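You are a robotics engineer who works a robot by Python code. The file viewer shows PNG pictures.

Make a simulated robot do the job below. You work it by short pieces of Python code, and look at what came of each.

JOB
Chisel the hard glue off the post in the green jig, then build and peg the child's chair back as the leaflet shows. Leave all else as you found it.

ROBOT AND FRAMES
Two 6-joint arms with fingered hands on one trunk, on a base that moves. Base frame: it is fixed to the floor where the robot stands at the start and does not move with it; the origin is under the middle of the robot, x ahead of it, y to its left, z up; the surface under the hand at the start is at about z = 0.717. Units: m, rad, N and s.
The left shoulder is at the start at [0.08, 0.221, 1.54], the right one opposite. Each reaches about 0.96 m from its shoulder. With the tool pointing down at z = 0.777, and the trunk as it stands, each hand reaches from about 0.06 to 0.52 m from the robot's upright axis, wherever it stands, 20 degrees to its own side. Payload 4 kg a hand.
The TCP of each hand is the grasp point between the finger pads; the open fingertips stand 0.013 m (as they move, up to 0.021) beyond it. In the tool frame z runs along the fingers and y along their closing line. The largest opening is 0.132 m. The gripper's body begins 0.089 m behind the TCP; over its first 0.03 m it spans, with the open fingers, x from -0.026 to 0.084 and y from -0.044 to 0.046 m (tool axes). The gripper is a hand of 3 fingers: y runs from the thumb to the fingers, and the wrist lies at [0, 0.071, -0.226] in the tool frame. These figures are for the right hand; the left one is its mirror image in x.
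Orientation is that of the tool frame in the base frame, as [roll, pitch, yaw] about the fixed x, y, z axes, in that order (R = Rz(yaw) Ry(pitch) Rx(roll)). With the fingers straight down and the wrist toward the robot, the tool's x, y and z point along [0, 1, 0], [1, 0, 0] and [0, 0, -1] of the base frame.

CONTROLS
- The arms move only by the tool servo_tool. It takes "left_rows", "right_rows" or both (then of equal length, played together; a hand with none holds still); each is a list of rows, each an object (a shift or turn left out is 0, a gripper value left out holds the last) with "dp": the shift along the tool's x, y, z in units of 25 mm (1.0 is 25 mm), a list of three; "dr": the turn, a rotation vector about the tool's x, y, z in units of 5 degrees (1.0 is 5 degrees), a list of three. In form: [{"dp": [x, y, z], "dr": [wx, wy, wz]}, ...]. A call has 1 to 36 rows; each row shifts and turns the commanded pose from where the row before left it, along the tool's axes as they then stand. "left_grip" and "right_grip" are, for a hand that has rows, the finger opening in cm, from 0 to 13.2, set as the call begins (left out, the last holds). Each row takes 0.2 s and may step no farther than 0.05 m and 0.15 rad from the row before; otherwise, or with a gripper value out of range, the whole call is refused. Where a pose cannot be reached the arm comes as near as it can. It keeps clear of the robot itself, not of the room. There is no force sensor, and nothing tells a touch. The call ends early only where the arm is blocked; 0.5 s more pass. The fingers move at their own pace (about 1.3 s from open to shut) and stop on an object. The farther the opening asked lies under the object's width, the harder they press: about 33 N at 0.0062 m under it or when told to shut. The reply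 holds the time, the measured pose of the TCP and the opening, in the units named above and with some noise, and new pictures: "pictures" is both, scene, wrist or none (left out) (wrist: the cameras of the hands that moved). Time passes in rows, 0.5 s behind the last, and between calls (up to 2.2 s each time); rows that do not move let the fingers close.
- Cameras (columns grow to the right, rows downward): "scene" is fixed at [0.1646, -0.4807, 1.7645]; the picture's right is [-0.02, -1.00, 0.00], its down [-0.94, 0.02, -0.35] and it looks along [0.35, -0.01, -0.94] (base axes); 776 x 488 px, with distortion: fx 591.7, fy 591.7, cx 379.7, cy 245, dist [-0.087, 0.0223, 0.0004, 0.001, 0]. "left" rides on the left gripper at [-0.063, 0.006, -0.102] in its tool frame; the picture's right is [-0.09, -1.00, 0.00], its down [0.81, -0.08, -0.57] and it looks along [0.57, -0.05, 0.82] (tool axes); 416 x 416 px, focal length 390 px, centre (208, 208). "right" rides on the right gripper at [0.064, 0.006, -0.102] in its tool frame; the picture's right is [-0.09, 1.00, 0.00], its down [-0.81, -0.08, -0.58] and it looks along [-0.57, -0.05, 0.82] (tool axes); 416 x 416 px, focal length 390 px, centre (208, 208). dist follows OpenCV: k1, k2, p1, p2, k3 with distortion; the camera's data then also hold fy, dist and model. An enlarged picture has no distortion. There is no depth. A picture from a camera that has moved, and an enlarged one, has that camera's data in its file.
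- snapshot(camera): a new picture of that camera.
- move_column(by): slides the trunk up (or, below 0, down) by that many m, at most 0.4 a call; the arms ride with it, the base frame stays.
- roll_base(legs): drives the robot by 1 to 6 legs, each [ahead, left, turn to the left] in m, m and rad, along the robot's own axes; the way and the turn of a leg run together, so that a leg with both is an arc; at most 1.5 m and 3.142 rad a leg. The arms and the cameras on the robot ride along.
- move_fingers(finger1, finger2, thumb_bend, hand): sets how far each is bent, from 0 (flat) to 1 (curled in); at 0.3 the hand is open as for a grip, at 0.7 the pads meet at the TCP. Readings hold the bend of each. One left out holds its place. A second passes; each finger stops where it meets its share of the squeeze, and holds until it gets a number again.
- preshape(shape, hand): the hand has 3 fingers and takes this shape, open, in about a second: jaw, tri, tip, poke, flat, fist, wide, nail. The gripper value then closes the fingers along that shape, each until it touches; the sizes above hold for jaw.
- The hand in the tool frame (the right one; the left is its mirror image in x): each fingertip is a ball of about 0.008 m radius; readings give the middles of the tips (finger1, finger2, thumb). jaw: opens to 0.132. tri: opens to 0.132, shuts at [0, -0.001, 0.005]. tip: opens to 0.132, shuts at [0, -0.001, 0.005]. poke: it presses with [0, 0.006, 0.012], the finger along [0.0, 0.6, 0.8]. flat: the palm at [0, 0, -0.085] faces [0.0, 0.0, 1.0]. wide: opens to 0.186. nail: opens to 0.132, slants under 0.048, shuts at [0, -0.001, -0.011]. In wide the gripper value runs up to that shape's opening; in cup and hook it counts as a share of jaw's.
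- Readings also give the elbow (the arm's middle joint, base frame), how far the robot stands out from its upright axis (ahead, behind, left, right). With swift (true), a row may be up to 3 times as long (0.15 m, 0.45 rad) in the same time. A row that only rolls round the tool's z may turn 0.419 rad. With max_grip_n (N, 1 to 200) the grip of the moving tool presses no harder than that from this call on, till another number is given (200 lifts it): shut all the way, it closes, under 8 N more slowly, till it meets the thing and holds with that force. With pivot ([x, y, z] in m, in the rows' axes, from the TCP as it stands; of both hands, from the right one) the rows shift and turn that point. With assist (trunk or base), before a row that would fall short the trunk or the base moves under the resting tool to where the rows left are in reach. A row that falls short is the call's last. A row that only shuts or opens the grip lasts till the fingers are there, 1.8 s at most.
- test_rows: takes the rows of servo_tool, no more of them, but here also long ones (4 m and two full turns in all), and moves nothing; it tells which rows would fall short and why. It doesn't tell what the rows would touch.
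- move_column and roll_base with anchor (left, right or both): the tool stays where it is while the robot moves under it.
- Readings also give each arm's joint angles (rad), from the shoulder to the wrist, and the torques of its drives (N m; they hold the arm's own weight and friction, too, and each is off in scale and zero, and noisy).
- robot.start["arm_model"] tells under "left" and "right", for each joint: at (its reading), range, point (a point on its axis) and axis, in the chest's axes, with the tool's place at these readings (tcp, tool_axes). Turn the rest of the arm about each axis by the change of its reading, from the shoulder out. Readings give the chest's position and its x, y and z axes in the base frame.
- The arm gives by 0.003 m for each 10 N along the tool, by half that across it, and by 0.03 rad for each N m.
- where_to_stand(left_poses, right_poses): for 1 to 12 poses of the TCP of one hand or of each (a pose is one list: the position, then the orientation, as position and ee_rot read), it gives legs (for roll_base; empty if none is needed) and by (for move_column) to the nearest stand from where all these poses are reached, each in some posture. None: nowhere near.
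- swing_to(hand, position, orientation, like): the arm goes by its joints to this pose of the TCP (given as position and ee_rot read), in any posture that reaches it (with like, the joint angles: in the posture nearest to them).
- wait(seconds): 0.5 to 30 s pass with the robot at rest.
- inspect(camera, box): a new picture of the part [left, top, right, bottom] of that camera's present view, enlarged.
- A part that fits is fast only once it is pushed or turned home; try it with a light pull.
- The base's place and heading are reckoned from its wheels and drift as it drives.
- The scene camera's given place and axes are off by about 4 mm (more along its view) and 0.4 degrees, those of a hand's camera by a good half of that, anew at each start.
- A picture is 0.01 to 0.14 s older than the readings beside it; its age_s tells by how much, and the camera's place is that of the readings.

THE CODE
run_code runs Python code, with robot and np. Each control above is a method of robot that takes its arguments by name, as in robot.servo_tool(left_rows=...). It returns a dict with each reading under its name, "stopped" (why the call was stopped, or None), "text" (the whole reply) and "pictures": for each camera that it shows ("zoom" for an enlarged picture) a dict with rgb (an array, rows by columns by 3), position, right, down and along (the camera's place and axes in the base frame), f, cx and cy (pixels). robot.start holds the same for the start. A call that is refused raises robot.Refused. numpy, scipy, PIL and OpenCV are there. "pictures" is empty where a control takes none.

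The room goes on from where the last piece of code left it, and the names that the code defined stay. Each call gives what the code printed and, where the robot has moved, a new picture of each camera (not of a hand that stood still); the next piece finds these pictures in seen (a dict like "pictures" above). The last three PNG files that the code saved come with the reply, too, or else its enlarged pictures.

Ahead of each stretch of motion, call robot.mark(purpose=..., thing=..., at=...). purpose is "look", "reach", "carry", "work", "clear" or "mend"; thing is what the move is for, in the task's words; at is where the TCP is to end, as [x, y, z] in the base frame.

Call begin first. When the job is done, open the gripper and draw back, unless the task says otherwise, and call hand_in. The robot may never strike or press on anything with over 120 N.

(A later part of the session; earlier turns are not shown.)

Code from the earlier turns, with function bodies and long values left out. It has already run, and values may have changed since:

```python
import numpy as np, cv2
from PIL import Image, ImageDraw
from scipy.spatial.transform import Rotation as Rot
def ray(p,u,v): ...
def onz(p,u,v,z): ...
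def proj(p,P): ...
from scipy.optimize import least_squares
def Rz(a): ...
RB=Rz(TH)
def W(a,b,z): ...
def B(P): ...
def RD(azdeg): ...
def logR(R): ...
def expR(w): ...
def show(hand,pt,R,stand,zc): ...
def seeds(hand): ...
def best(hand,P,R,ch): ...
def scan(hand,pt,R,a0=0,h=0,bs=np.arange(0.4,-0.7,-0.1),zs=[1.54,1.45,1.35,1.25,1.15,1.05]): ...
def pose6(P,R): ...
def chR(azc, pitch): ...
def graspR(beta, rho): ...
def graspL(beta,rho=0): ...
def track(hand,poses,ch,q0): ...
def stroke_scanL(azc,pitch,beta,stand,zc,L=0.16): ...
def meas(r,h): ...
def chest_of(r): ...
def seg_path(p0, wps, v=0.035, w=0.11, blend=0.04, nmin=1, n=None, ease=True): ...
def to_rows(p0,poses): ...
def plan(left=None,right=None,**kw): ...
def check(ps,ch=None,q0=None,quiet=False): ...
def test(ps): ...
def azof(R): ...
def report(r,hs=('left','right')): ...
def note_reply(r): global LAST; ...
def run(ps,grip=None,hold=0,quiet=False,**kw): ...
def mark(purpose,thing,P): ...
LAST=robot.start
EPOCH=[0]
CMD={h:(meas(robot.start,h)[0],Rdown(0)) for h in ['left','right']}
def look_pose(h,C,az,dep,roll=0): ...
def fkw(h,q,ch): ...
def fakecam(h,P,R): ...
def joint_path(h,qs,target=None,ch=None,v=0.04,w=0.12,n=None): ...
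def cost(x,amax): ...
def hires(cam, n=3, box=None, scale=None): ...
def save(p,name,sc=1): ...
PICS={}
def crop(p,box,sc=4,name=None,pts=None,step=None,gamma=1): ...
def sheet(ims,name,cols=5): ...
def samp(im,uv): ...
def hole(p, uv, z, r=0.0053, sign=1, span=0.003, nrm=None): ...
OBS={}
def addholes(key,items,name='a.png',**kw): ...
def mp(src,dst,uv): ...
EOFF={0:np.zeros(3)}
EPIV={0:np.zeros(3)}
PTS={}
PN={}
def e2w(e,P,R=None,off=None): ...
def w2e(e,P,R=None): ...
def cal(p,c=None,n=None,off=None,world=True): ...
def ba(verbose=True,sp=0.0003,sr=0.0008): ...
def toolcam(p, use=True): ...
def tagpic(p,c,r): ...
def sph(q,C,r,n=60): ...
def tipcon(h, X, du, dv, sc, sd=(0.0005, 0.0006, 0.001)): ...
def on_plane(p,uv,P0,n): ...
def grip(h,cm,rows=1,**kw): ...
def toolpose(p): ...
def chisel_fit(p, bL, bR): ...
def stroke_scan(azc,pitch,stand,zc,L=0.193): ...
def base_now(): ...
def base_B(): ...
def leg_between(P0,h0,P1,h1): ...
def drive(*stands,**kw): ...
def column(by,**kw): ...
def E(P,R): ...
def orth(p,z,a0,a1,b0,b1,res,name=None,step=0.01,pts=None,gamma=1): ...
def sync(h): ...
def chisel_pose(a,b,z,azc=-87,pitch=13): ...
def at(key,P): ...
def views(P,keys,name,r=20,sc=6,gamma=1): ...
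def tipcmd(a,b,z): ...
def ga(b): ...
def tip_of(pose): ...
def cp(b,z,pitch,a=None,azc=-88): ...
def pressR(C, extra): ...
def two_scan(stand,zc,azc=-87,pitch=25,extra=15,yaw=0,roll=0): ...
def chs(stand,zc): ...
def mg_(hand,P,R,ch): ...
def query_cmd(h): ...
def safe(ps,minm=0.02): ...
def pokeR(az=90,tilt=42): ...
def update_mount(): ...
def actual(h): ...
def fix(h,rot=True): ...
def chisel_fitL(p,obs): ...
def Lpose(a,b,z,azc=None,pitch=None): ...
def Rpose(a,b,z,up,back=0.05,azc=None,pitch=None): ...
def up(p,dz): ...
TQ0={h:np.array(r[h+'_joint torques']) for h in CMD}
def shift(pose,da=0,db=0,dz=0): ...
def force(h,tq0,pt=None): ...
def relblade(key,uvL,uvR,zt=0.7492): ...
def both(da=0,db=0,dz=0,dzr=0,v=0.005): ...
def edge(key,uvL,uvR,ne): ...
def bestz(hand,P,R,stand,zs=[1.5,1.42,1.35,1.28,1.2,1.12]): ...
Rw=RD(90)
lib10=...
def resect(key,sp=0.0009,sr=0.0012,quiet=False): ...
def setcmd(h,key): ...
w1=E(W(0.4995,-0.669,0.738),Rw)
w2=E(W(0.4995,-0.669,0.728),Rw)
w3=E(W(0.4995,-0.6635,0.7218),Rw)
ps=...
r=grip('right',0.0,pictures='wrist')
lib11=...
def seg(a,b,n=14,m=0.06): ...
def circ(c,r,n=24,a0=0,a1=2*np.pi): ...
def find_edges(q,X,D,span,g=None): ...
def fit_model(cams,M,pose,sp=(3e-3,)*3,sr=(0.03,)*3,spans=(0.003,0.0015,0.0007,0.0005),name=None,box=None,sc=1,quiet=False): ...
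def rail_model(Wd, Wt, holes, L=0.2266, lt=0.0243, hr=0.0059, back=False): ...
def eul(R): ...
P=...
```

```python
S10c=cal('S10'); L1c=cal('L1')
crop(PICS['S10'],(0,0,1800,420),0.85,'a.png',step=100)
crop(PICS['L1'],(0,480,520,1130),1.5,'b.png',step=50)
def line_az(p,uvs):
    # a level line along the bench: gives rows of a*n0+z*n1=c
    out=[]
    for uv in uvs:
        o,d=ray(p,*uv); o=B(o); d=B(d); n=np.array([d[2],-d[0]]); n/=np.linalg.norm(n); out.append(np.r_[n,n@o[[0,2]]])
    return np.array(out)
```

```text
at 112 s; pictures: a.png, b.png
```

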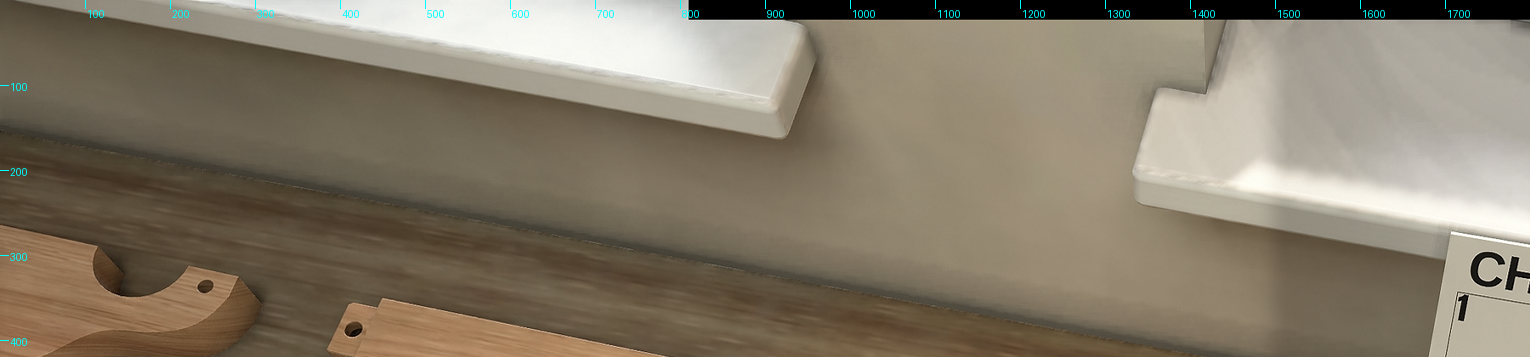

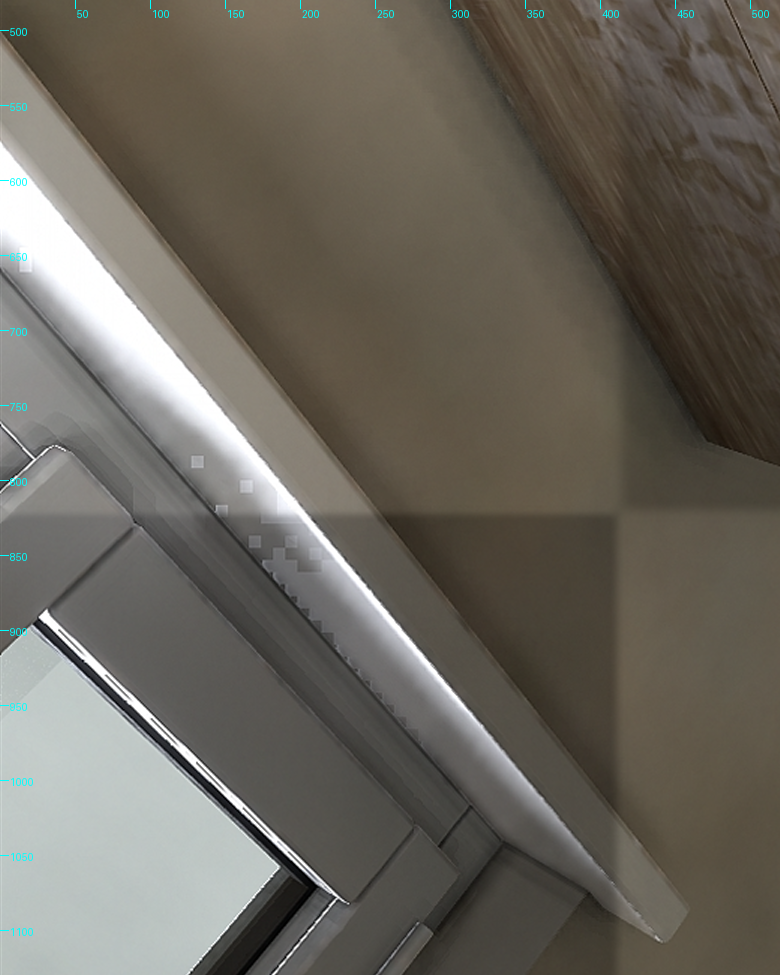

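```python
for nm,s,l in [('sill bottom',[(500,88),(915,162)],[(2,503),(300,885)]),('sill top',[(500,45),(905,117)],[(2,578),(300,938)]),('bench back',[(100,172),(1400,405)],[(330,540),(470,772)])]:
    A=np.vstack([line_az(S10c,s),line_az(L1c,l)]); x=np.linalg.lstsq(A[:,:2],A[:,2],rcond=None)[0]; print(nm,x,(A[:,:2]@x-A[:,2]).round(4))
print(B(onz(S10c,920,162,0.91)),B(onz(S10c,1340,238,0.91)))
A=orth('S10',0.726,0.72,0.90,-0.37,0.34,0.0005,'a.png',step=0.02)
A=orth('L10',0.737,0.72,0.90,0.36,0.72,0.00025,'b.png',step=0.01)
```

```text
sill bottom [0.9081 0.9205] [-0.0005  0.0005 -0.0003  0.0003]
sill top [0.9119 0.9473] [-0.0003  0.0003  0.0005 -0.0005]
bench back [0.9657 0.7011] [-0.0035  0.0036  0.0023 -0.0023]
[ 0.9172 -0.017   0.91  ] [ 0.9177 -0.2267  0.91  ]
at 112 s; pictures: a.png, b.png
```

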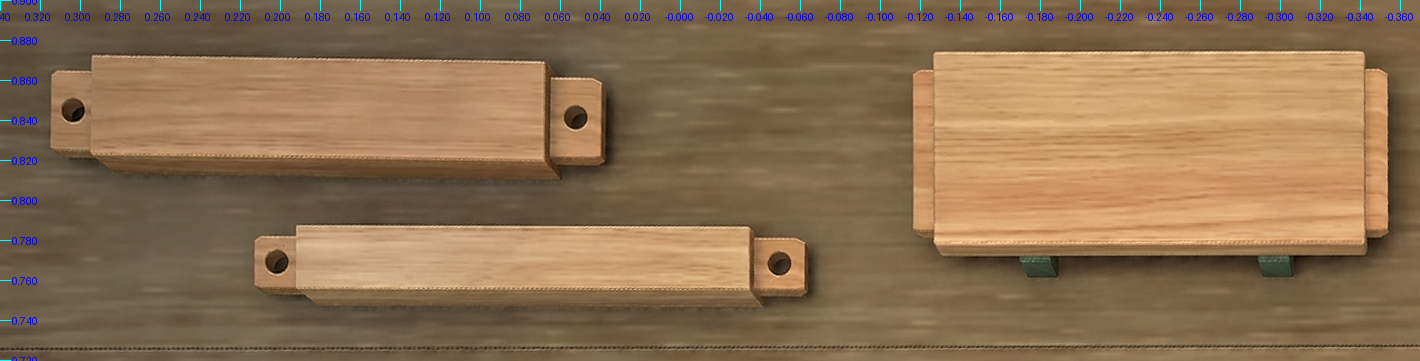

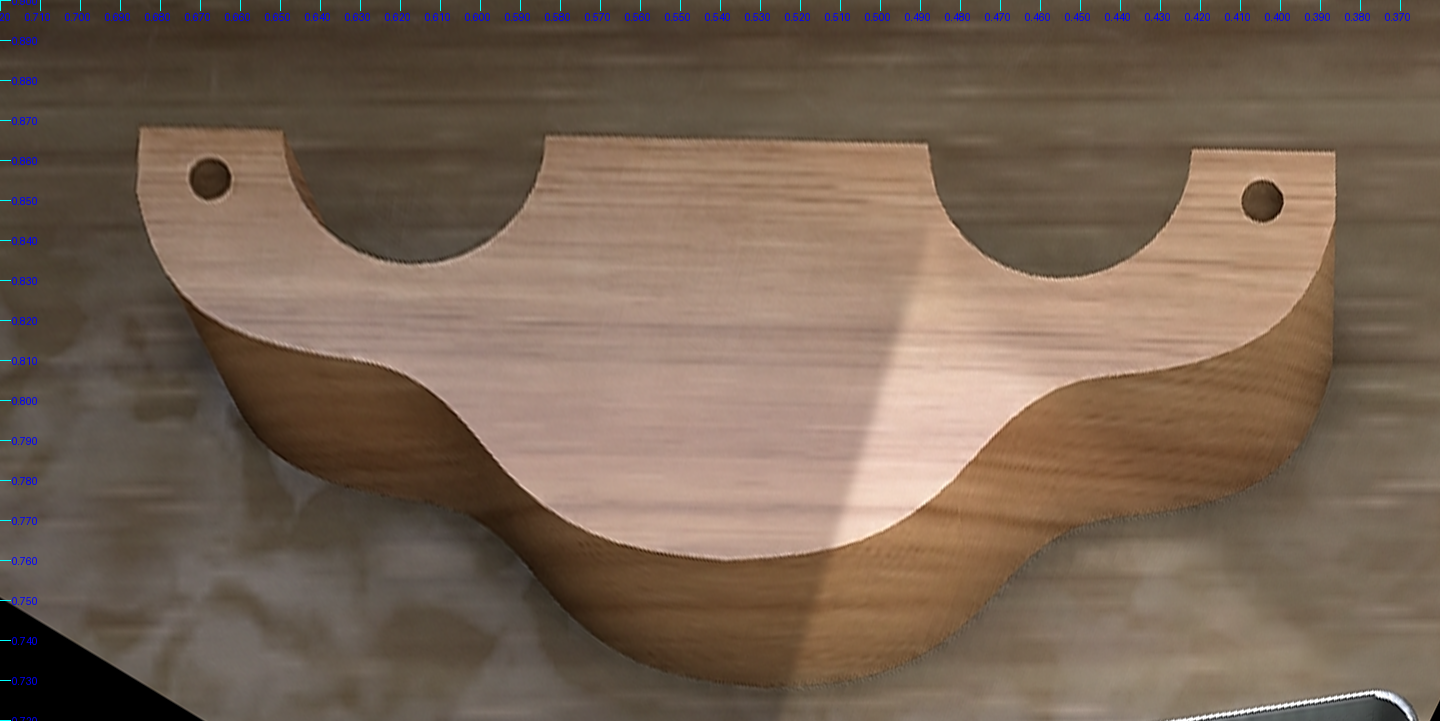

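```python
for stand in [(0,0.0,25),(0,0.05,25),(0,0.08,20),(0,0.1,25),(0,0.05,15),(0,0.1,15)]:
  for zc in [1.39,1.34,1.3]:
    ch=chs(stand,zc)
    print(stand,zc,'wide',mg_('right',W(0.47,-0.212,0.78),RD(90),ch),mg_('right',W(0.515,-0.212,0.738),RD(90),ch),'nar',mg_('right',W(0.772,0.07,0.72),RD(180),ch),mg_('right',W(0.772,0.07,0.80),RD(180),ch),mg_('right',W(0.47,-0.346,0.78),RD(90),ch),mg_('right',W(0.515,-0.346,0.738),RD(90),ch))
```

```text
(0, 0.0, 25) 1.39 wide 0.32(-1.6) 0.42(-1.5) nar     --     0.44(-2.6) 0.59(-1.9) 0.66(-1.8)
(0, 0.0, 25) 1.34 wide 0.21(-1.7) 0.31(-1.6) nar 0.51(-2.5) 0.37(-2.6) 0.48(-2.0) 0.55(-1.9)
(0, 0.0, 25) 1.3 wide 0.12(-1.7) 0.22(-1.7) nar 0.42(-2.6) 0.33(-2.7) 0.38(-2.1) 0.45(-1.9)
(0, 0.05, 25) 1.39 wide 0.43(-1.7) 0.51(-1.6) nar 0.32(-2.4) 0.32(-2.7) 0.67(-2.0) 0.74(-1.9)
(0, 0.05, 25) 1.34 wide 0.32(-1.8) 0.40(-1.7) nar 0.36(-2.6) 0.26(-2.7) 0.55(-2.1) 0.63(-2.0)
(0, 0.05, 25) 1.3 wide 0.23(-1.9) 0.31(-1.8) nar 0.30(-2.7) 0.23(-2.8) 0.46(-2.2) 0.53(-2.0)
(0, 0.08, 20) 1.39 wide 0.45(-1.7) 0.54(-1.6) nar     --     0.28(-2.7) 0.68(-2.0) 0.76(-1.9)
(0, 0.08, 20) 1.34 wide 0.34(-1.8) 0.43(-1.7) nar 0.33(-2.7) 0.23(-2.8) 0.57(-2.1) 0.64(-2.0)
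(0, 0.08, 20) 1.3 wide 0.25(-1.9) 0.34(-1.8) nar 0.27(-2.7) 0.20(-2.8) 0.47(-2.2) 0.55(-2.1)
(0, 0.1, 25) 1.39 wide 0.53(-1.8) 0.60(-1.7) nar 0.32(-2.7) 0.19(-2.8) 0.74(-2.1) 0.82(-2.0)
(0, 0.1, 25) 1.34 wide 0.41(-1.9) 0.49(-1.8) nar 0.23(-2.8) 0.16(-2.8) 0.62(-2.2) 0.70(-2.1)
(0, 0.1, 25) 1.3 wide 0.32(-2.0) 0.40(-1.9) nar 0.18(-2.8) 0.13(-2.9) 0.52(-2.3) 0.60(-2.1)
(0, 0.05, 15) 1.39 wide 0.37(-1.6) 0.47(-1.5) nar     --     0.41(-2.6) 0.61(-1.9) 0.69(-1.8)
(0, 0.05, 15) 1.34 wide 0.26(-1.7) 0.35(-1.6) nar 0.24(-2.4) 0.32(-2.7) 0.49(-2.0) 0.57(-1.9)
(0, 0.05, 15) 1.3 wide 0.17(-1.8) 0.27(-1.7) nar 0.39(-2.6) 0.28(-2.7) 0.40(-2.1) 0.48(-2.0)
(0, 0.1, 15) 1.39 wide 0.46(-1.7) 0.55(-1.6) nar     --     0.27(-2.7) 0.69(-2.0) 0.77(-1.9)
(0, 0.1, 15) 1.34 wide 0.35(-1.8) 0.44(-1.7) nar 0.33(-2.7) 0.21(-2.8) 0.57(-2.1) 0.65(-2.0)
(0, 0.1, 15) 1.3 wide 0.26(-1.9) 0.35(-1.8) nar 0.25(-2.7) 0.18(-2.8) 0.47(-2.2) 0.56(-2.0)
at 112 s; pictures: none, as the robot has not moved
```

```python
def predrive(pose,stand,dz=0):
    # the pose (present frame) that the drive to this stand and a trunk move dz turn into this world pose
    a0,b0,h0=base_B(); Q=Rz(np.radians(h0-stand[2])); P,R=pose
    return E(W(a0,b0,0)+Q@(P-W(stand[0],stand[1],0))-np.array([0,0,dz]),Q@R)
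MW=rail_model(0.0595,0.0515,[-0.0134,0.0134],lt=0.0228)
R0t=np.array([[-1,0,0],[0,1,0],[0,0,-1.]]).T
INH=fit_model(toolcam(PICS['R25']),MW,(np.array([0.0105,-0.004,-0.005]),R0t)); print(INH[0])
def tool_for(obj,inh):
    P,R=obj; Rt=R@inh[1].T; return P-Rt@inh[0],Rt
sQ=(0,0.04,25); DZ=1.345-LAST['chest position'][2]
hov=tool_for((W(0.465,-0.212,0.743+0.045),RB),INH)
P,R=CMD['right']; pre=predrive(hov,sQ,DZ); print(B(pre[0]),azof(pre[1]))
ps=plan(right=[(P+[0,0,0.065],R),pre],v=0.03,blend=0.025); safe(ps)
for p in ps['right']: print(B(p[0]).round(3))
mark('carry','wide rail',tool_for((W(0.502,-0.212,0.743),RB),INH)[0])
r=run(ps,pictures='none')
r=drive(sQ); sync('left'); sync('right')
r=column(DZ); sync('left')
PICS['R26']=hires('right',3); save(PICS['R26'],'a.png')
```

```text
fit: med [0.048] mm, good [91], moved [ 0.05  0.39 -0.2 ] [-0.94  0.3   0.13]
[ 0.0104 -0.0036 -0.0048]
[ 0.2895 -0.7569  0.83  ] 60.22203127519301
right rows 12 err 0.0000 margin (0.3, 4, 11) dq 0.09 elbow z 1.02 q [ 0.49 -0.17  1.97 -0.69 -1.71 -1.75]
[ 0.494 -0.661  0.734]
[ 0.494 -0.661  0.757]
[ 0.489 -0.663  0.781]
[ 0.47  -0.672  0.792]
[ 0.446 -0.684  0.797]
[ 0.421 -0.696  0.802]
[ 0.396 -0.707  0.808]
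[ 0.371 -0.719  0.813]
[ 0.346 -0.73   0.818]
[ 0.321 -0.742  0.823]
[ 0.301 -0.752  0.828]
[ 0.29  -0.757  0.83 ]
right B [ 0.2899 -0.7559  0.8277] az 60.3 err mm [ 0.4  1.  -2.3] deg [-0.05 -0.22  0.12] w 0.0531 q [ 0.49 -0.18  1.98 -0.69 -1.71 -1.75]
t 115.3 stopped None chest z 1.3895 base [-0.0726, -0.2971, -0.318]
legs [[0.062, 0.35, 0.51]] base (np.float64(-0.0049), np.float64(0.044), 25.05)
left B [0.3129 0.4576 0.9005] az -121.1 err mm [ 7.1 -6.3 -0.6] deg [ 0.08 -0.03  0.03] w 0.0513 q [-0.06 -0.12  2.13 -0.41 -1.44 -2.56]
right B [ 0.4746 -0.2065  0.8284] az 89.5 err mm [ 6.  -5.1 -1.6] deg [-0.05 -0.16  0.  ] w 0.0531 q [ 0.49 -0.18  1.98 -0.69 -1.71 -1.75]
t 118.1 stopped None chest z 1.3906 base [0.0066, 0.0498, 0.193]
left B [0.3128 0.4577 0.8552] az -121.1 err mm [-0.   0.1 -0.1] deg [0. 0. 0.] w 0.0513 q [-0.06 -0.12  2.13 -0.41 -1.44 -2.55]
right B [ 0.475  -0.2084  0.7833] az 89.5 err mm [ 0.3 -1.9  0.1] deg [0. 0. 0.] w 0.0529 q [ 0.49 -0.18  1.98 -0.69 -1.7  -1.75]
t 119.2 stopped None chest z 1.3454 base [0.0066, 0.0498, 0.193]
at 119 s; pictures: scene, right, left, a.png
```

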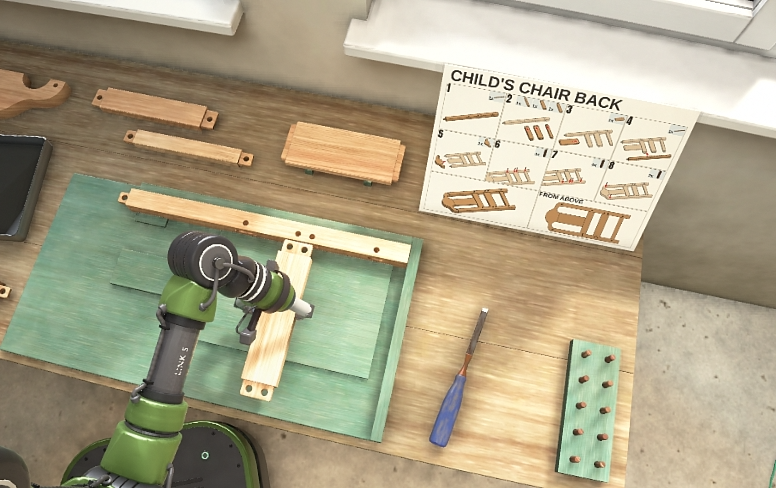

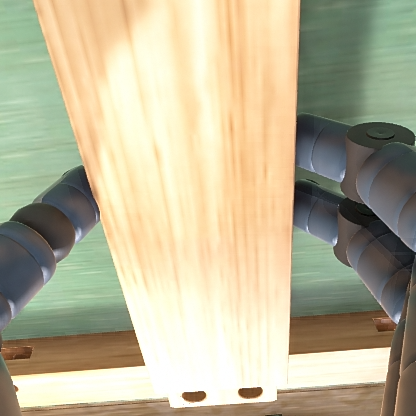

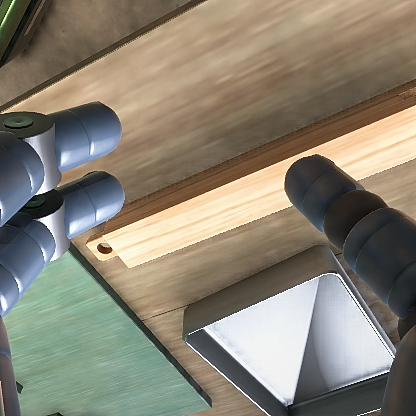

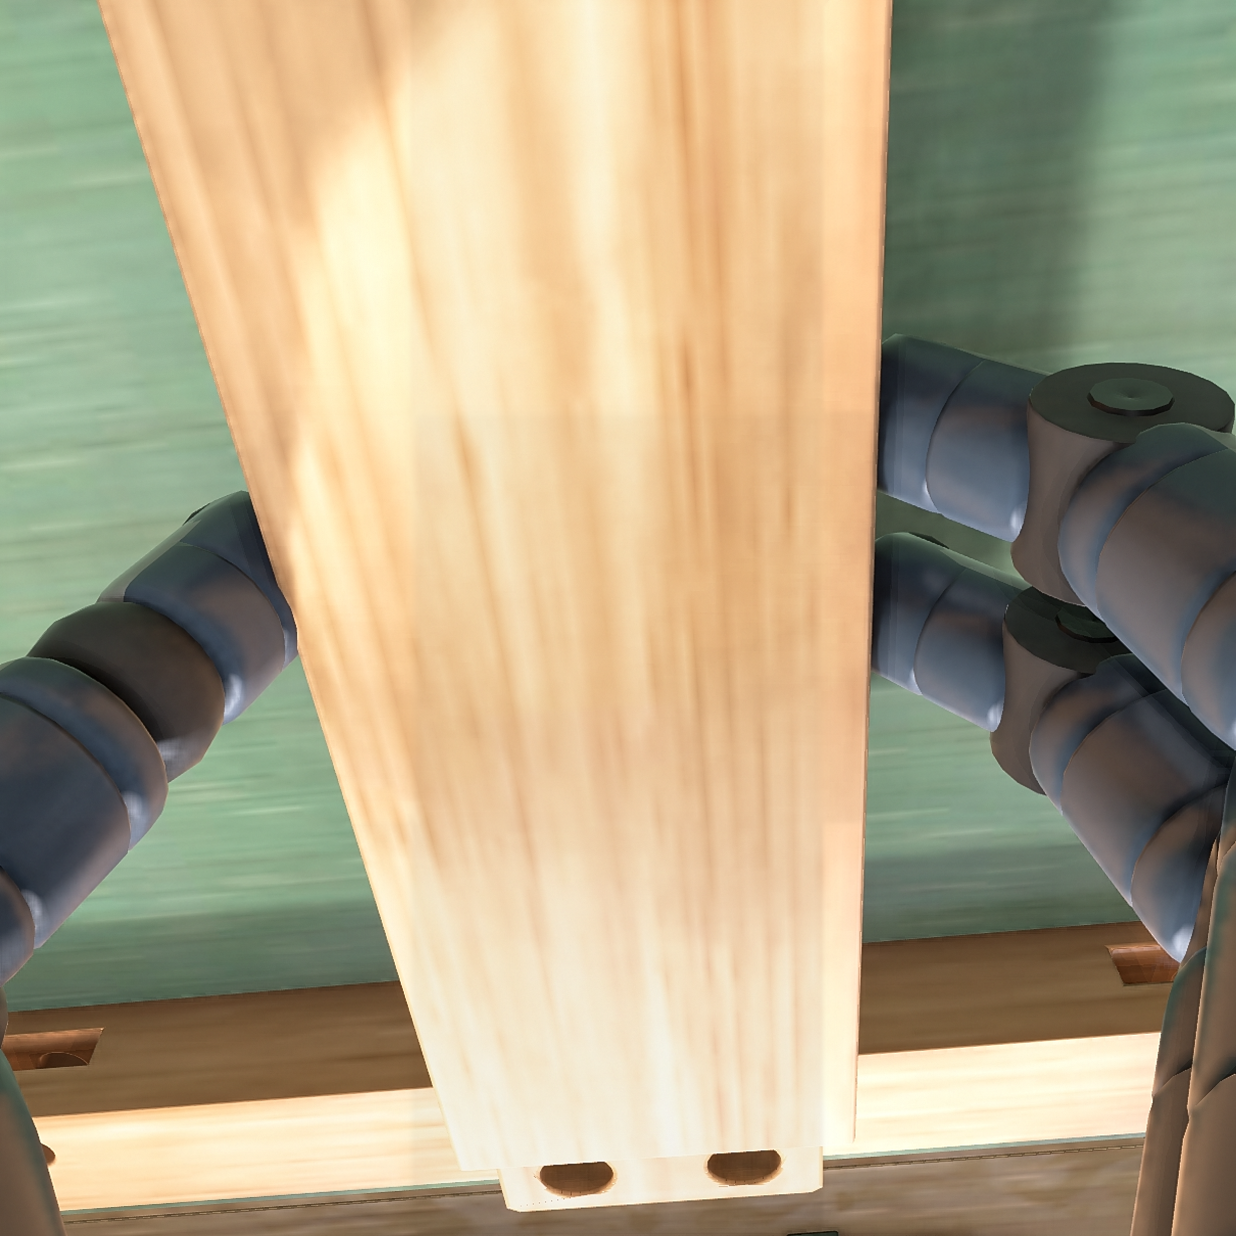

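```python
def facev(key,a,b0,b1,z0,z1,res=0.0001,step=0.005,gamma=1):
    q=cal(key); Z=np.arange(z1,z0,-res); Bb=np.arange(b1,b0,-res); ZZ,BB=np.meshgrid(Z,Bb,indexing='ij')
    uv=proj(q,np.stack([np.full_like(ZZ,a),BB,ZZ],-1)@RB.T).astype(np.float32); im=cv2.remap(q['rgb'],uv[...,0],uv[...,1],cv2.INTER_CUBIC)
    I=Image.fromarray((255*(im/255.)**gamma).astype(np.uint8)); d=ImageDraw.Draw(I)
    for z in np.arange(np.floor(z1/step)*step,z0,-step): y=(z1-z)/res; d.line([0,y,10,y],fill=(0,255,255)); d.text((12,y-5),'%.3f'%z,fill=(0,0,255))
    for b in np.arange(np.floor(b1/0.01)*0.01,b0,-0.01): x=(b1-b)/res; d.line([x,0,x,10],fill=(0,255,255)); d.text((x-15,11),'%.3f'%b,fill=(0,0,255))
    return I
sheet([facev('L23',0.6153,-0.25,-0.17,0.715,0.755),facev('L11',0.6153,-0.25,-0.17,0.715,0.755),facev('L23',0.6155,-0.385,-0.305,0.715,0.755),facev('L11',0.6155,-0.385,-0.305,0.715,0.755),facev('R9',0.6151,-0.135,-0.055,0.715,0.755),facev('L23',0.6151,-0.135,-0.055,0.715,0.755)],'a.png',2)
PICS['S26']=hires('scene',5,box=(225,215,400,410)); save(PICS['S26'],'b.png')
```

```text
at 119 s; pictures: a.png, b.png
```

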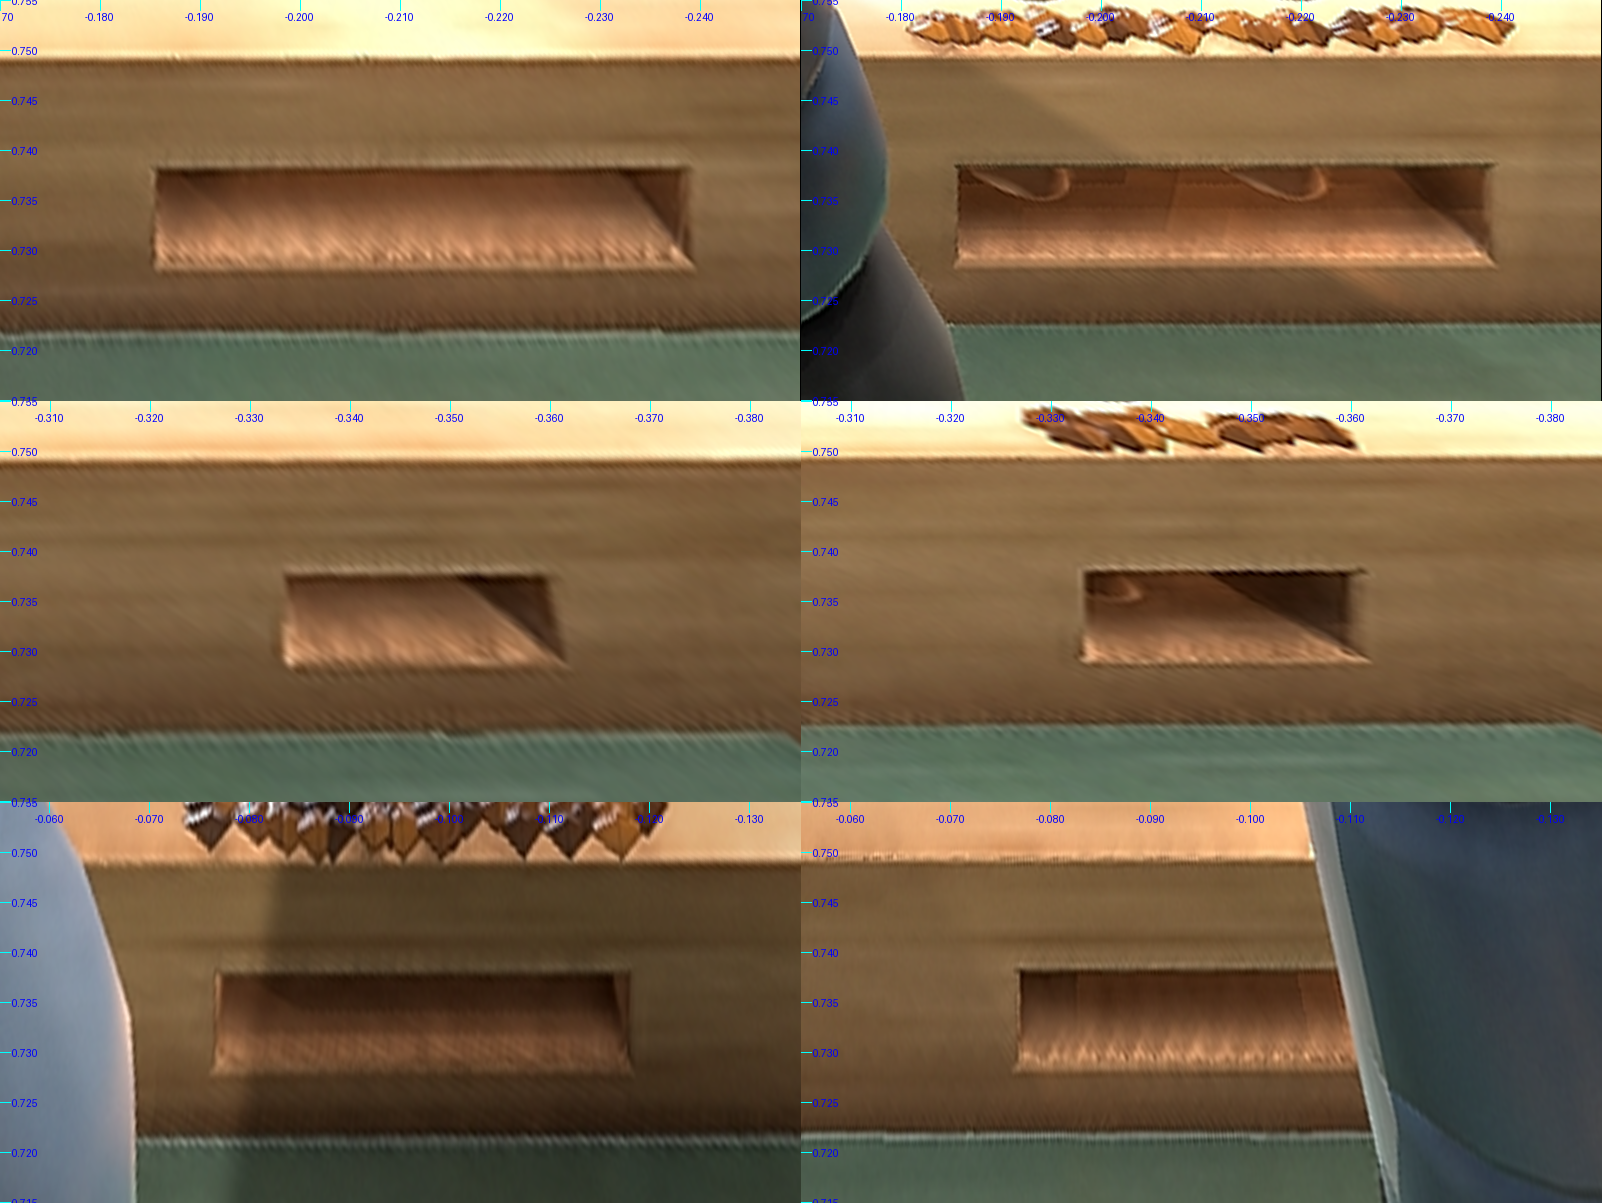

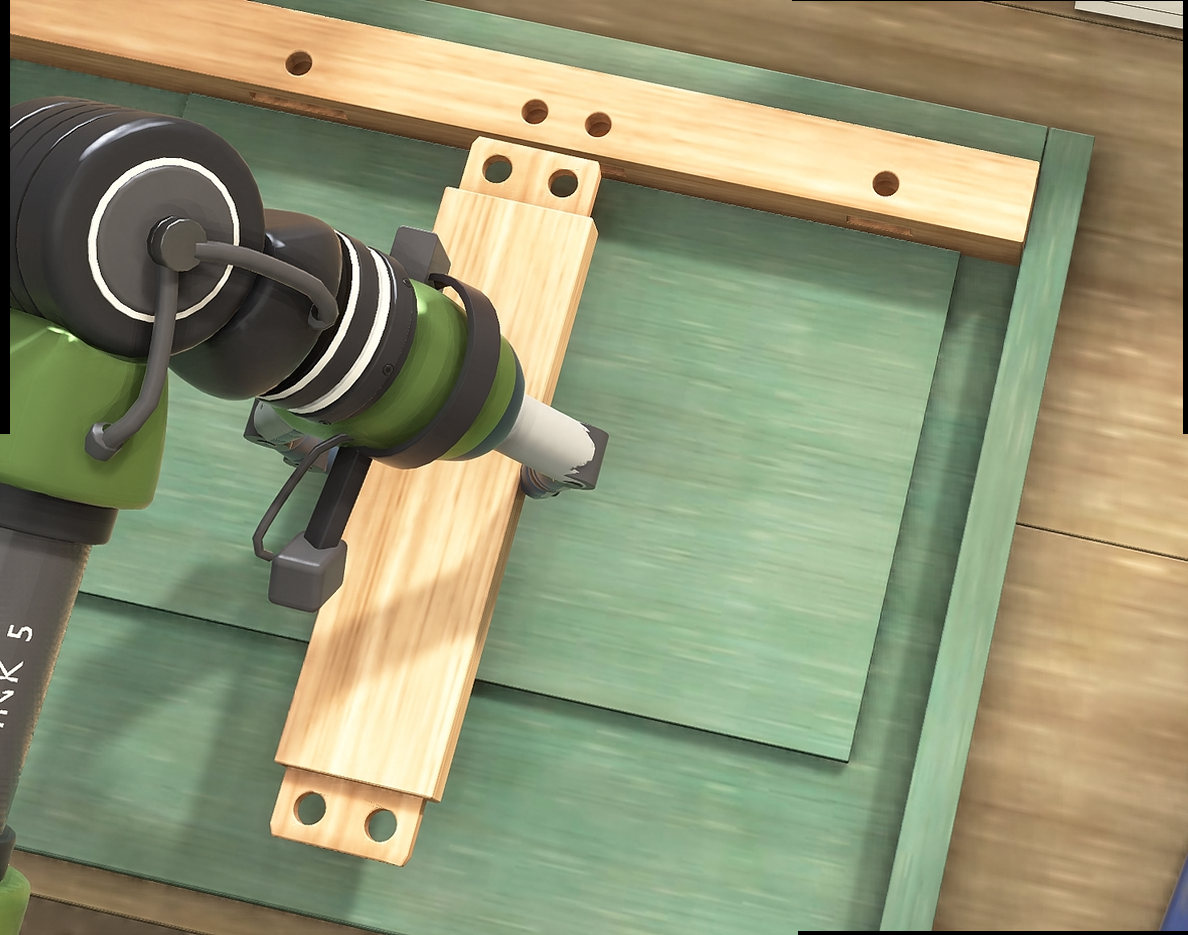

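```python
def pa(b): return 0.6152+(-0.0972-b)*0.0019     # the post's near face
def Wp(da,b,z): return W(pa(b)+da,b,z)
def post_model():
    m=[seg(Wp(0.0002,0.14,0.7492),Wp(0.0002,-0.40,0.7492),90,0),seg(Wp(0.0352,0.14,0.7493),Wp(0.0352,-0.40,0.7493),90,0)]
    for bl,br in [(-0.0765,-0.1180),(-0.1855,-0.2391),(-0.3333,-0.3612)]:
        m+=[seg(Wp(0,bl,0.7382),Wp(0,br,0.7382),10),seg(Wp(0,bl,0.7285),Wp(0,br,0.7285),10),seg(Wp(0,bl,0.7285),Wp(0,bl,0.7382),6,.15),seg(Wp(0,br,0.7285),Wp(0,br,0.7382),6,.15)]
    for n in ['p1a','p1b','p1c','p1d']: m.append(circ(PTS[n],0.00547,16))
    return np.vstack(m)
MP=post_model()
def register(key,M=None,name=None,sp=0.006,sr=0.012,spans=(0.006,0.003,0.0015,0.0007,0.0005),mask=None,update=True):
    # moves the stand's offset so that the fixed model fits this hand picture
    M=MP if M is None else M; q=cal(key); c=q['position'].copy(); c[2]=0.74
    M2=M.copy(); M2[:,:3]-=c
    if mask is not None: M2=M2[mask(proj(q,M[:,:3]))]
    P,R=fit_model(q,M2,(c,np.eye(3)),sp=(sp,sp,0.0007),sr=(0.0008,0.0008,sr),spans=spans,name=name)
    # the model seems moved by (P,R): the camera is moved by the inverse
    yaw=-logR(R)[2]; e=PICS[key]['epoch']; Q=Rz(yaw); piv=e2w(e,EPIV[e]); new=Q@(piv-P)+c
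    if update: EOFF[e]=np.r_[EOFF[e][:2]+(new-piv)[:2],EOFF[e][2]+yaw]; print('epoch',e,(EOFF[e][:2]*1000).round(1),np.degrees(EOFF[e][2]).round(2))
INH=fit_model(toolcam(PICS['R26']),MW,INH); print(INH[0])
Pt,Rt=toolpose('R26'); obj=(Pt+Rt@INH[0],Rt@INH[1]); print('by hand',B(obj[0]),eul(obj[1]))
MWb=rail_model(0.0595,0.0515,[-0.0134,0.0134],lt=0.0235,back=True)
MWs=np.vstack([circ((s*0.1262,y,-0.0055),0.0059,24) for s in (1,-1) for y in (-0.0134,0.0134)])
objs=fit_model(cal('S26'),MWs,obj,sp=(0.01,0.01,0.0003),sr=(0.001,0.001,0.02),spans=(0.005,0.003,0.001,0.0005),name='a.png'); print('by scene',B(objs[0]),eul(objs[1]))
```

```text
fit: med [0.067] mm, good [86], moved [-1.88 -0.15 -0.21] [ 0.38 -1.17  0.09]
[ 0.0123 -0.0038 -0.0046]
by hand [ 0.4652 -0.2155  0.7872] [ 0.25 -1.33  0.28]
fit: med [0.155] mm, good [64], moved [-1.27  2.96 -4.81] [ 0.03 -0.01  0.45]
by scene [ 0.464  -0.2125  0.7824] [ 0.7  -1.34  0.31]
at 119 s; pictures: a.png
```

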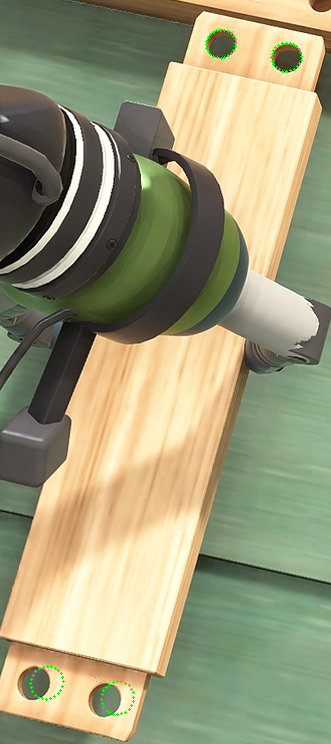

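```python
def scene_holes(key,uvs,zs,r=0.0059):
    p=PICS[key]; q=cal(key); out=[]
    for uv,z in zip(uvs,zs):
        c,rr,e,pts=hole(q,uv,z,r=r); out.append(B(onz(q,*c,z))); print(out[-1],'r %.2f e %.2f'%(rr*1000,e*1000))
    return np.array(out)
zf=(obj[0]+obj[1]@[0.1262,0,-0.0055])[2]; zb=(obj[0]+obj[1]@[-0.1262,0,-0.0055])[2]
H=scene_holes('S26',[(497,169),(563,183),(309,807),(380,824)],[zf,zf,zb,zb]); d=H[:2].mean(0)-H[2:].mean(0); print(H.mean(0),np.degrees(np.arctan2(d[1],d[0])))
H2=scene_holes('S26',[(299,63),(535,111),(598,124),(886,184)],[0.7495]*4,r=0.0055)
register('R26',name='a.png',mask=lambda uv:((uv[:,0]>8)&(uv[:,0]<390))|((uv[:,0]>875)&(uv[:,0]<1150)))
Pt,Rt=toolpose('R26'); obj=(Pt+Rt@INH[0],Rt@INH[1]); print('by hand',B(obj[0]),eul(obj[1]))
```

```text
[ 0.5888 -0.1985  0.7846] r 5.95 e 0.05
[ 0.5886 -0.2255  0.7846] r 5.92 e 0.04
[ 0.3364 -0.1969  0.7788] r 5.94 e 0.04
[ 0.3362 -0.2238  0.7788] r 5.95 e 0.05
[ 0.4625 -0.2112  0.7817] -0.3715419605383969
[ 0.6275 -0.0973  0.7495] r 5.48 e 0.05
[ 0.6278 -0.1986  0.7495] r 5.49 e 0.05
[ 0.6279 -0.2255  0.7495] r 5.47 e 0.04
[ 0.6282 -0.3467  0.7495] r 5.45 e 0.04
fit: med [0.059] mm, good [71], moved [ 1.92 -6.04 -1.3 ] [ 0.   -0.38  0.78]
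epoch 4 [1.8 4.9] -0.36
by hand [ 0.4618 -0.2108  0.7872] [-0.53 -1.33  0.28]
at 119 s; pictures: a.png
```

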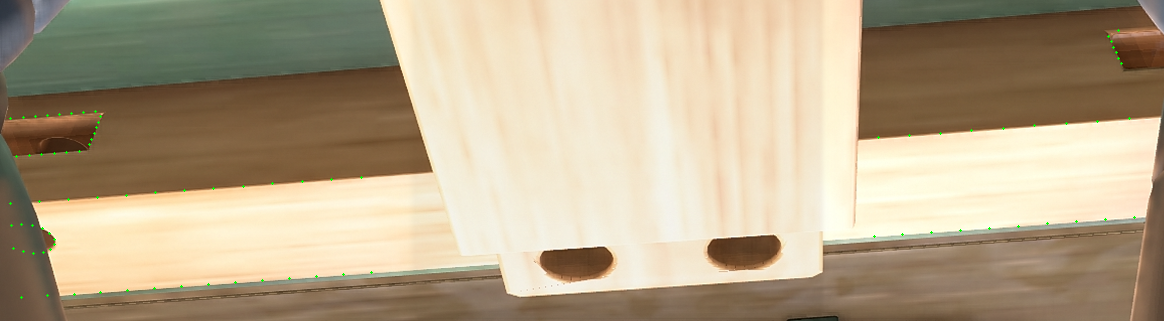

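```python
EOFF[4][2]+=np.radians(0.08)
setcmd('right','R26')
Ry_=Rot.from_matrix(R0t.T@INH[1]).as_euler('ZYX'); INHf=(np.array([0.0115,-0.0038,-0.0048]),R0t@Rz(Ry_[0]))
def railpose(a,b,z=0.7425,inh=None,yaw=0.11): return E(*tool_for((W(a,b,z),RB@Rz(np.radians(yaw))),inh or INHf))
t1=railpose(0.473,-0.2124,0.752); t2=railpose(0.474,-0.2124,0.7418)
ps={'right':seg_path(CMD['right'],[t1],v=0.012)+seg_path(t1,[t2],v=0.004,ease=False)}; safe(ps)
r=run(ps,pictures='wrist'); TQ0['right']=np.array(r['right_joint torques'])
def look_rail(key,a,b,holes,z=0.7378,n=5):
    X=[W(a+s*0.1262,b+y,z) for s in (1,-1) for y in holes]; uv=proj(cal(dict(robot.start['pictures']['scene'],cam='scene')),np.array(X))
    PICS[key]=hires('scene',n,box=(uv[:,0].min()-25,uv[:,1].min()-35,uv[:,0].max()+25,uv[:,1].max()+15)); save(PICS[key],'b.png')
    H=scene_holes(key,at(key,np.array(X)),[z]*len(X)); k=len(holes); d=H[:k].mean(0)-H[k:].mean(0); print('front',H[:k].mean(0),'yaw %.2f'%np.degrees(np.arctan2(d[1],d[0]))); return H
H=look_rail('S27',0.474,-0.2124,[0.0134,-0.0134])
PICS['R27']=hires('right',3); i27=fit_model(toolcam(PICS['R27']),MW,INHf); Pt,Rt=toolpose('R27'); print(B(Pt),B(Pt+Rt@i27[0]),eul(Rt@i27[1]))
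```

```text
right rows 8 err 0.0000 margin (0.32, 4, 0) dq 0.04 elbow z 0.97 q [ 0.49 -0.15  1.81 -0.7  -1.6  -1.68]
right B [ 0.485  -0.2105  0.7389] az 90.1 err mm [-1.2  0.9  1.9] deg [ 0.32  0.   -0.03] w 0.0529 q [ 0.48 -0.16  1.82 -0.69 -1.6  -1.68]
t 121.1 stopped None chest z 1.3464 base [0.0066, 0.0498, 0.193]
[ 0.5995 -0.1991  0.7378] r 5.93 e 0.05
[ 0.5997 -0.226   0.7378] r 5.93 e 0.05
[ 0.3469 -0.2003  0.7378] r 5.91 e 0.03
[ 0.3471 -0.2272  0.7378] r 5.93 e 0.04
front [ 0.5996 -0.2126  0.7378] yaw 0.26
fit: med [0.029] mm, good [100], moved [-0.   -0.01  0.2 ] [-0.51 -0.05  0.01]
[ 0.4851 -0.2077  0.7389] [ 0.4736 -0.2116  0.7439] [ 0.15 -0.1  -0.25]
at 121 s; pictures: scene, right, b.png
```

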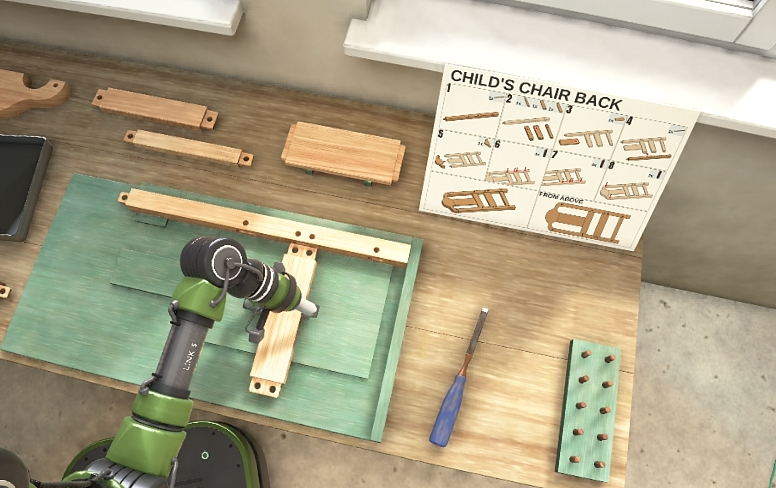

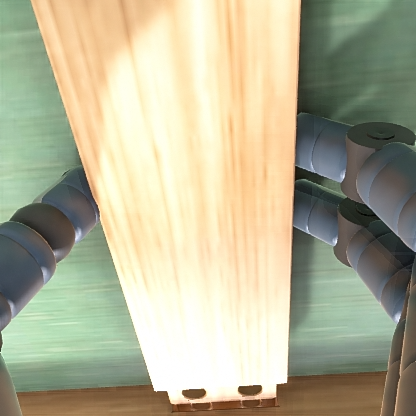

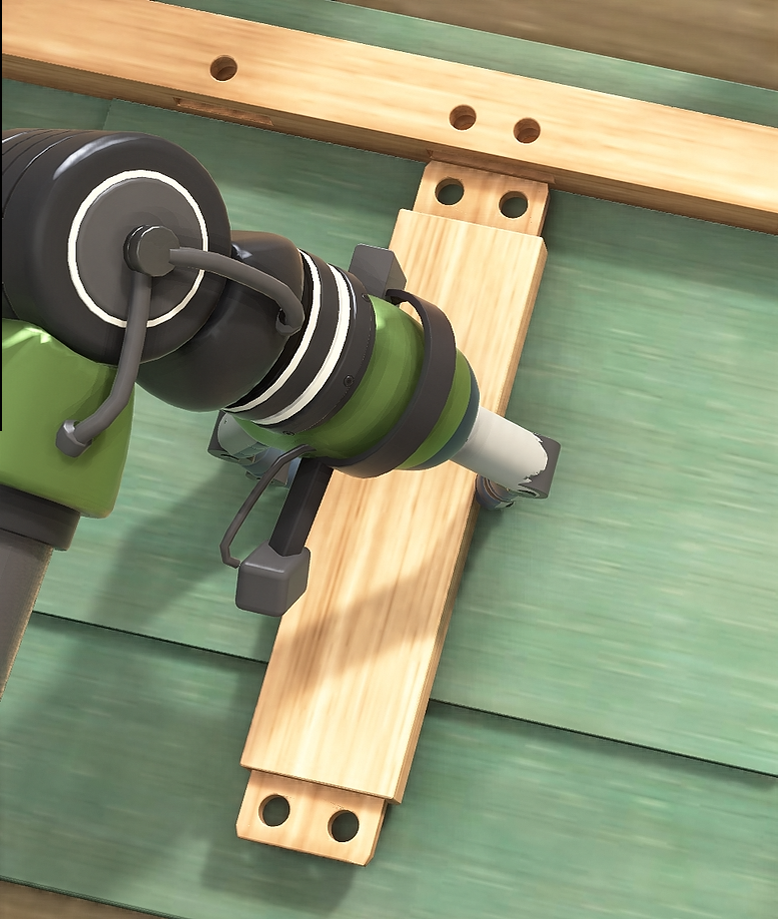

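```python
t1=shift(CMD['right'],0.0305,0.0005,0.0008)
ps=plan(right=[t1],v=0.004,ease=False); safe(ps)
mark('work','wide rail',t1[0])
r=run(ps,pictures='wrist'); print(force('right',TQ0['right']))
def look_back(key,a,b,holes,z=0.7385,n=5):
    X=np.array([W(a-0.1262,b+y,z) for y in holes]); uv=proj(cal(dict(robot.start['pictures']['scene'],cam='scene')),np.vstack([X,W(0.65,b,0.75)]))
    PICS[key]=hires('scene',n,box=(uv[:,0].min()-25,uv[:,1].min()-10,uv[:,0].max()+25,uv[:,1].max()+15)); save(PICS[key],'b.png',1.3)
    return scene_holes(key,at(key,X),[z]*len(X))
H=look_back('S28',0.501,-0.2125,[0.0134,-0.0134])
```

```text
right rows 8 err 0.0000 margin (0.4, 4, 3) dq 0.03 elbow z 0.97 q [ 0.48 -0.06  1.72 -0.7  -1.61 -1.67]
right B [ 0.5122 -0.2084  0.7388] az 90.2 err mm [-4.5  2.3  1. ] deg [0.38 0.23 0.03] w 0.0529 q [ 0.48 -0.08  1.74 -0.69 -1.61 -1.67]
t 123.2 stopped None chest z 1.3467 base [0.0065, 0.0498, 0.193]
(array([-4.9, -0.7, -2.8]), array([-1.27,  4.37,  1.54, -0.18,  0.96,  0.5 ]))
[ 0.3753 -0.1995  0.7385] r 5.91 e 0.03
[ 0.3754 -0.2264  0.7385] r 5.91 e 0.03
at 123 s; pictures: scene, right, b.png
```

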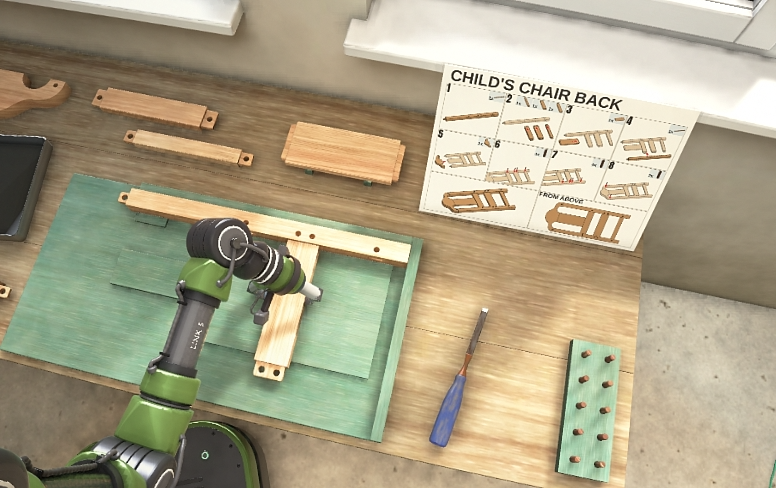

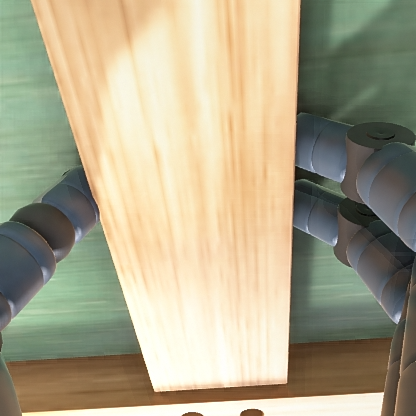

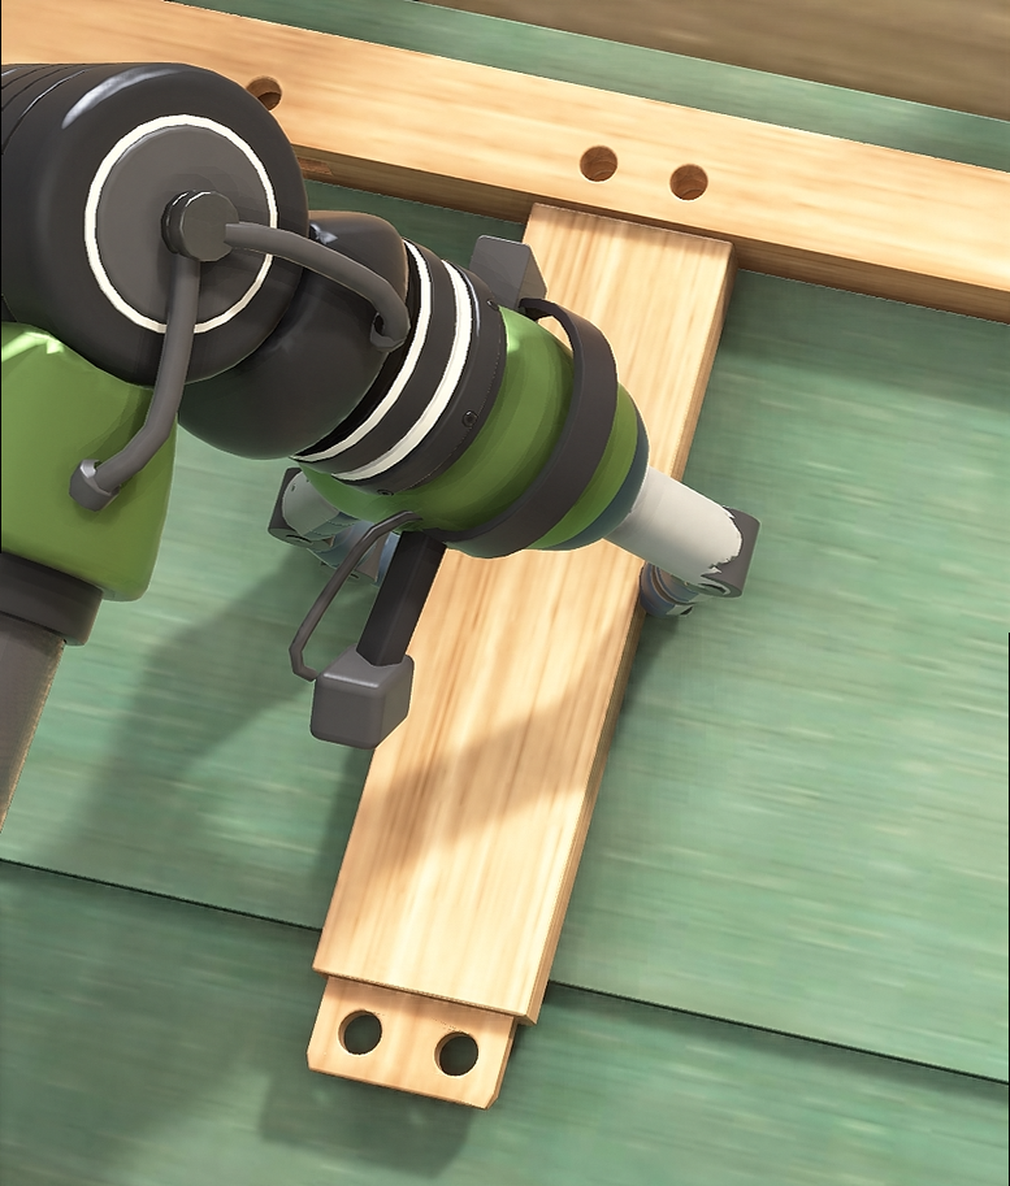

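```python
t0_=CMD['right']
r=run(plan(right=[shift(t0_,0.005,0,0)],n=2,ease=False),pictures='none'); print(force('right',TQ0['right']))
H=look_back('S28',0.501,-0.2125,[0.0134,-0.0134])
r=run(plan(right=[shift(t0_,-0.0075,0,0)],n=3,ease=False),pictures='none'); print(force('right',TQ0['right']))
H=look_back('S28',0.501,-0.2125,[0.0134,-0.0134]); H2=scene_holes('S28',at('S28',np.array([PTS['p1b'],PTS['p1c']])),[0.7495]*2,r=0.0055)
```

```text
right B [ 0.5125 -0.2082  0.7387] az 90.1 err mm [-9.2  2.5  0.9] deg [ 0.38  0.46 -0.09] w 0.0529 q [ 0.48 -0.07  1.73 -0.69 -1.62 -1.67]
t 123.8 stopped None chest z 1.3467 base [0.0064, 0.0498, 0.193]
(array([-13.2,  -1.7,  -2.1]), array([-2.25,  9.36,  3.09,  0.25,  2.79,  1.19]))
[ 0.3753 -0.1991  0.7385] r 5.92 e 0.02
[ 0.3754 -0.226   0.7385] r 5.92 e 0.03
right B [ 0.5088 -0.2069  0.7374] az 90.1 err mm [-0.4  3.9 -0.4] deg [ 0.44 -0.06 -0.08] w 0.0529 q [ 0.48 -0.1   1.76 -0.69 -1.61 -1.67]
t 124.8 stopped None chest z 1.3463 base [0.0068, 0.0498, 0.193]
(array([ 3.6, -1.8, -3.5]), array([-0.96, -1.63,  0.3 , -0.16, -0.76, -0.28]))
[ 0.371  -0.1977  0.7385] r 5.91 e 0.03
[ 0.3709 -0.2246  0.7385] r 5.91 e 0.04
[ 0.6282 -0.1987  0.7495] r 5.47 e 0.06
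[ 0.6282 -0.2256  0.7495] r 5.47 e 0.05
at 125 s; pictures: scene, right, b.png
```

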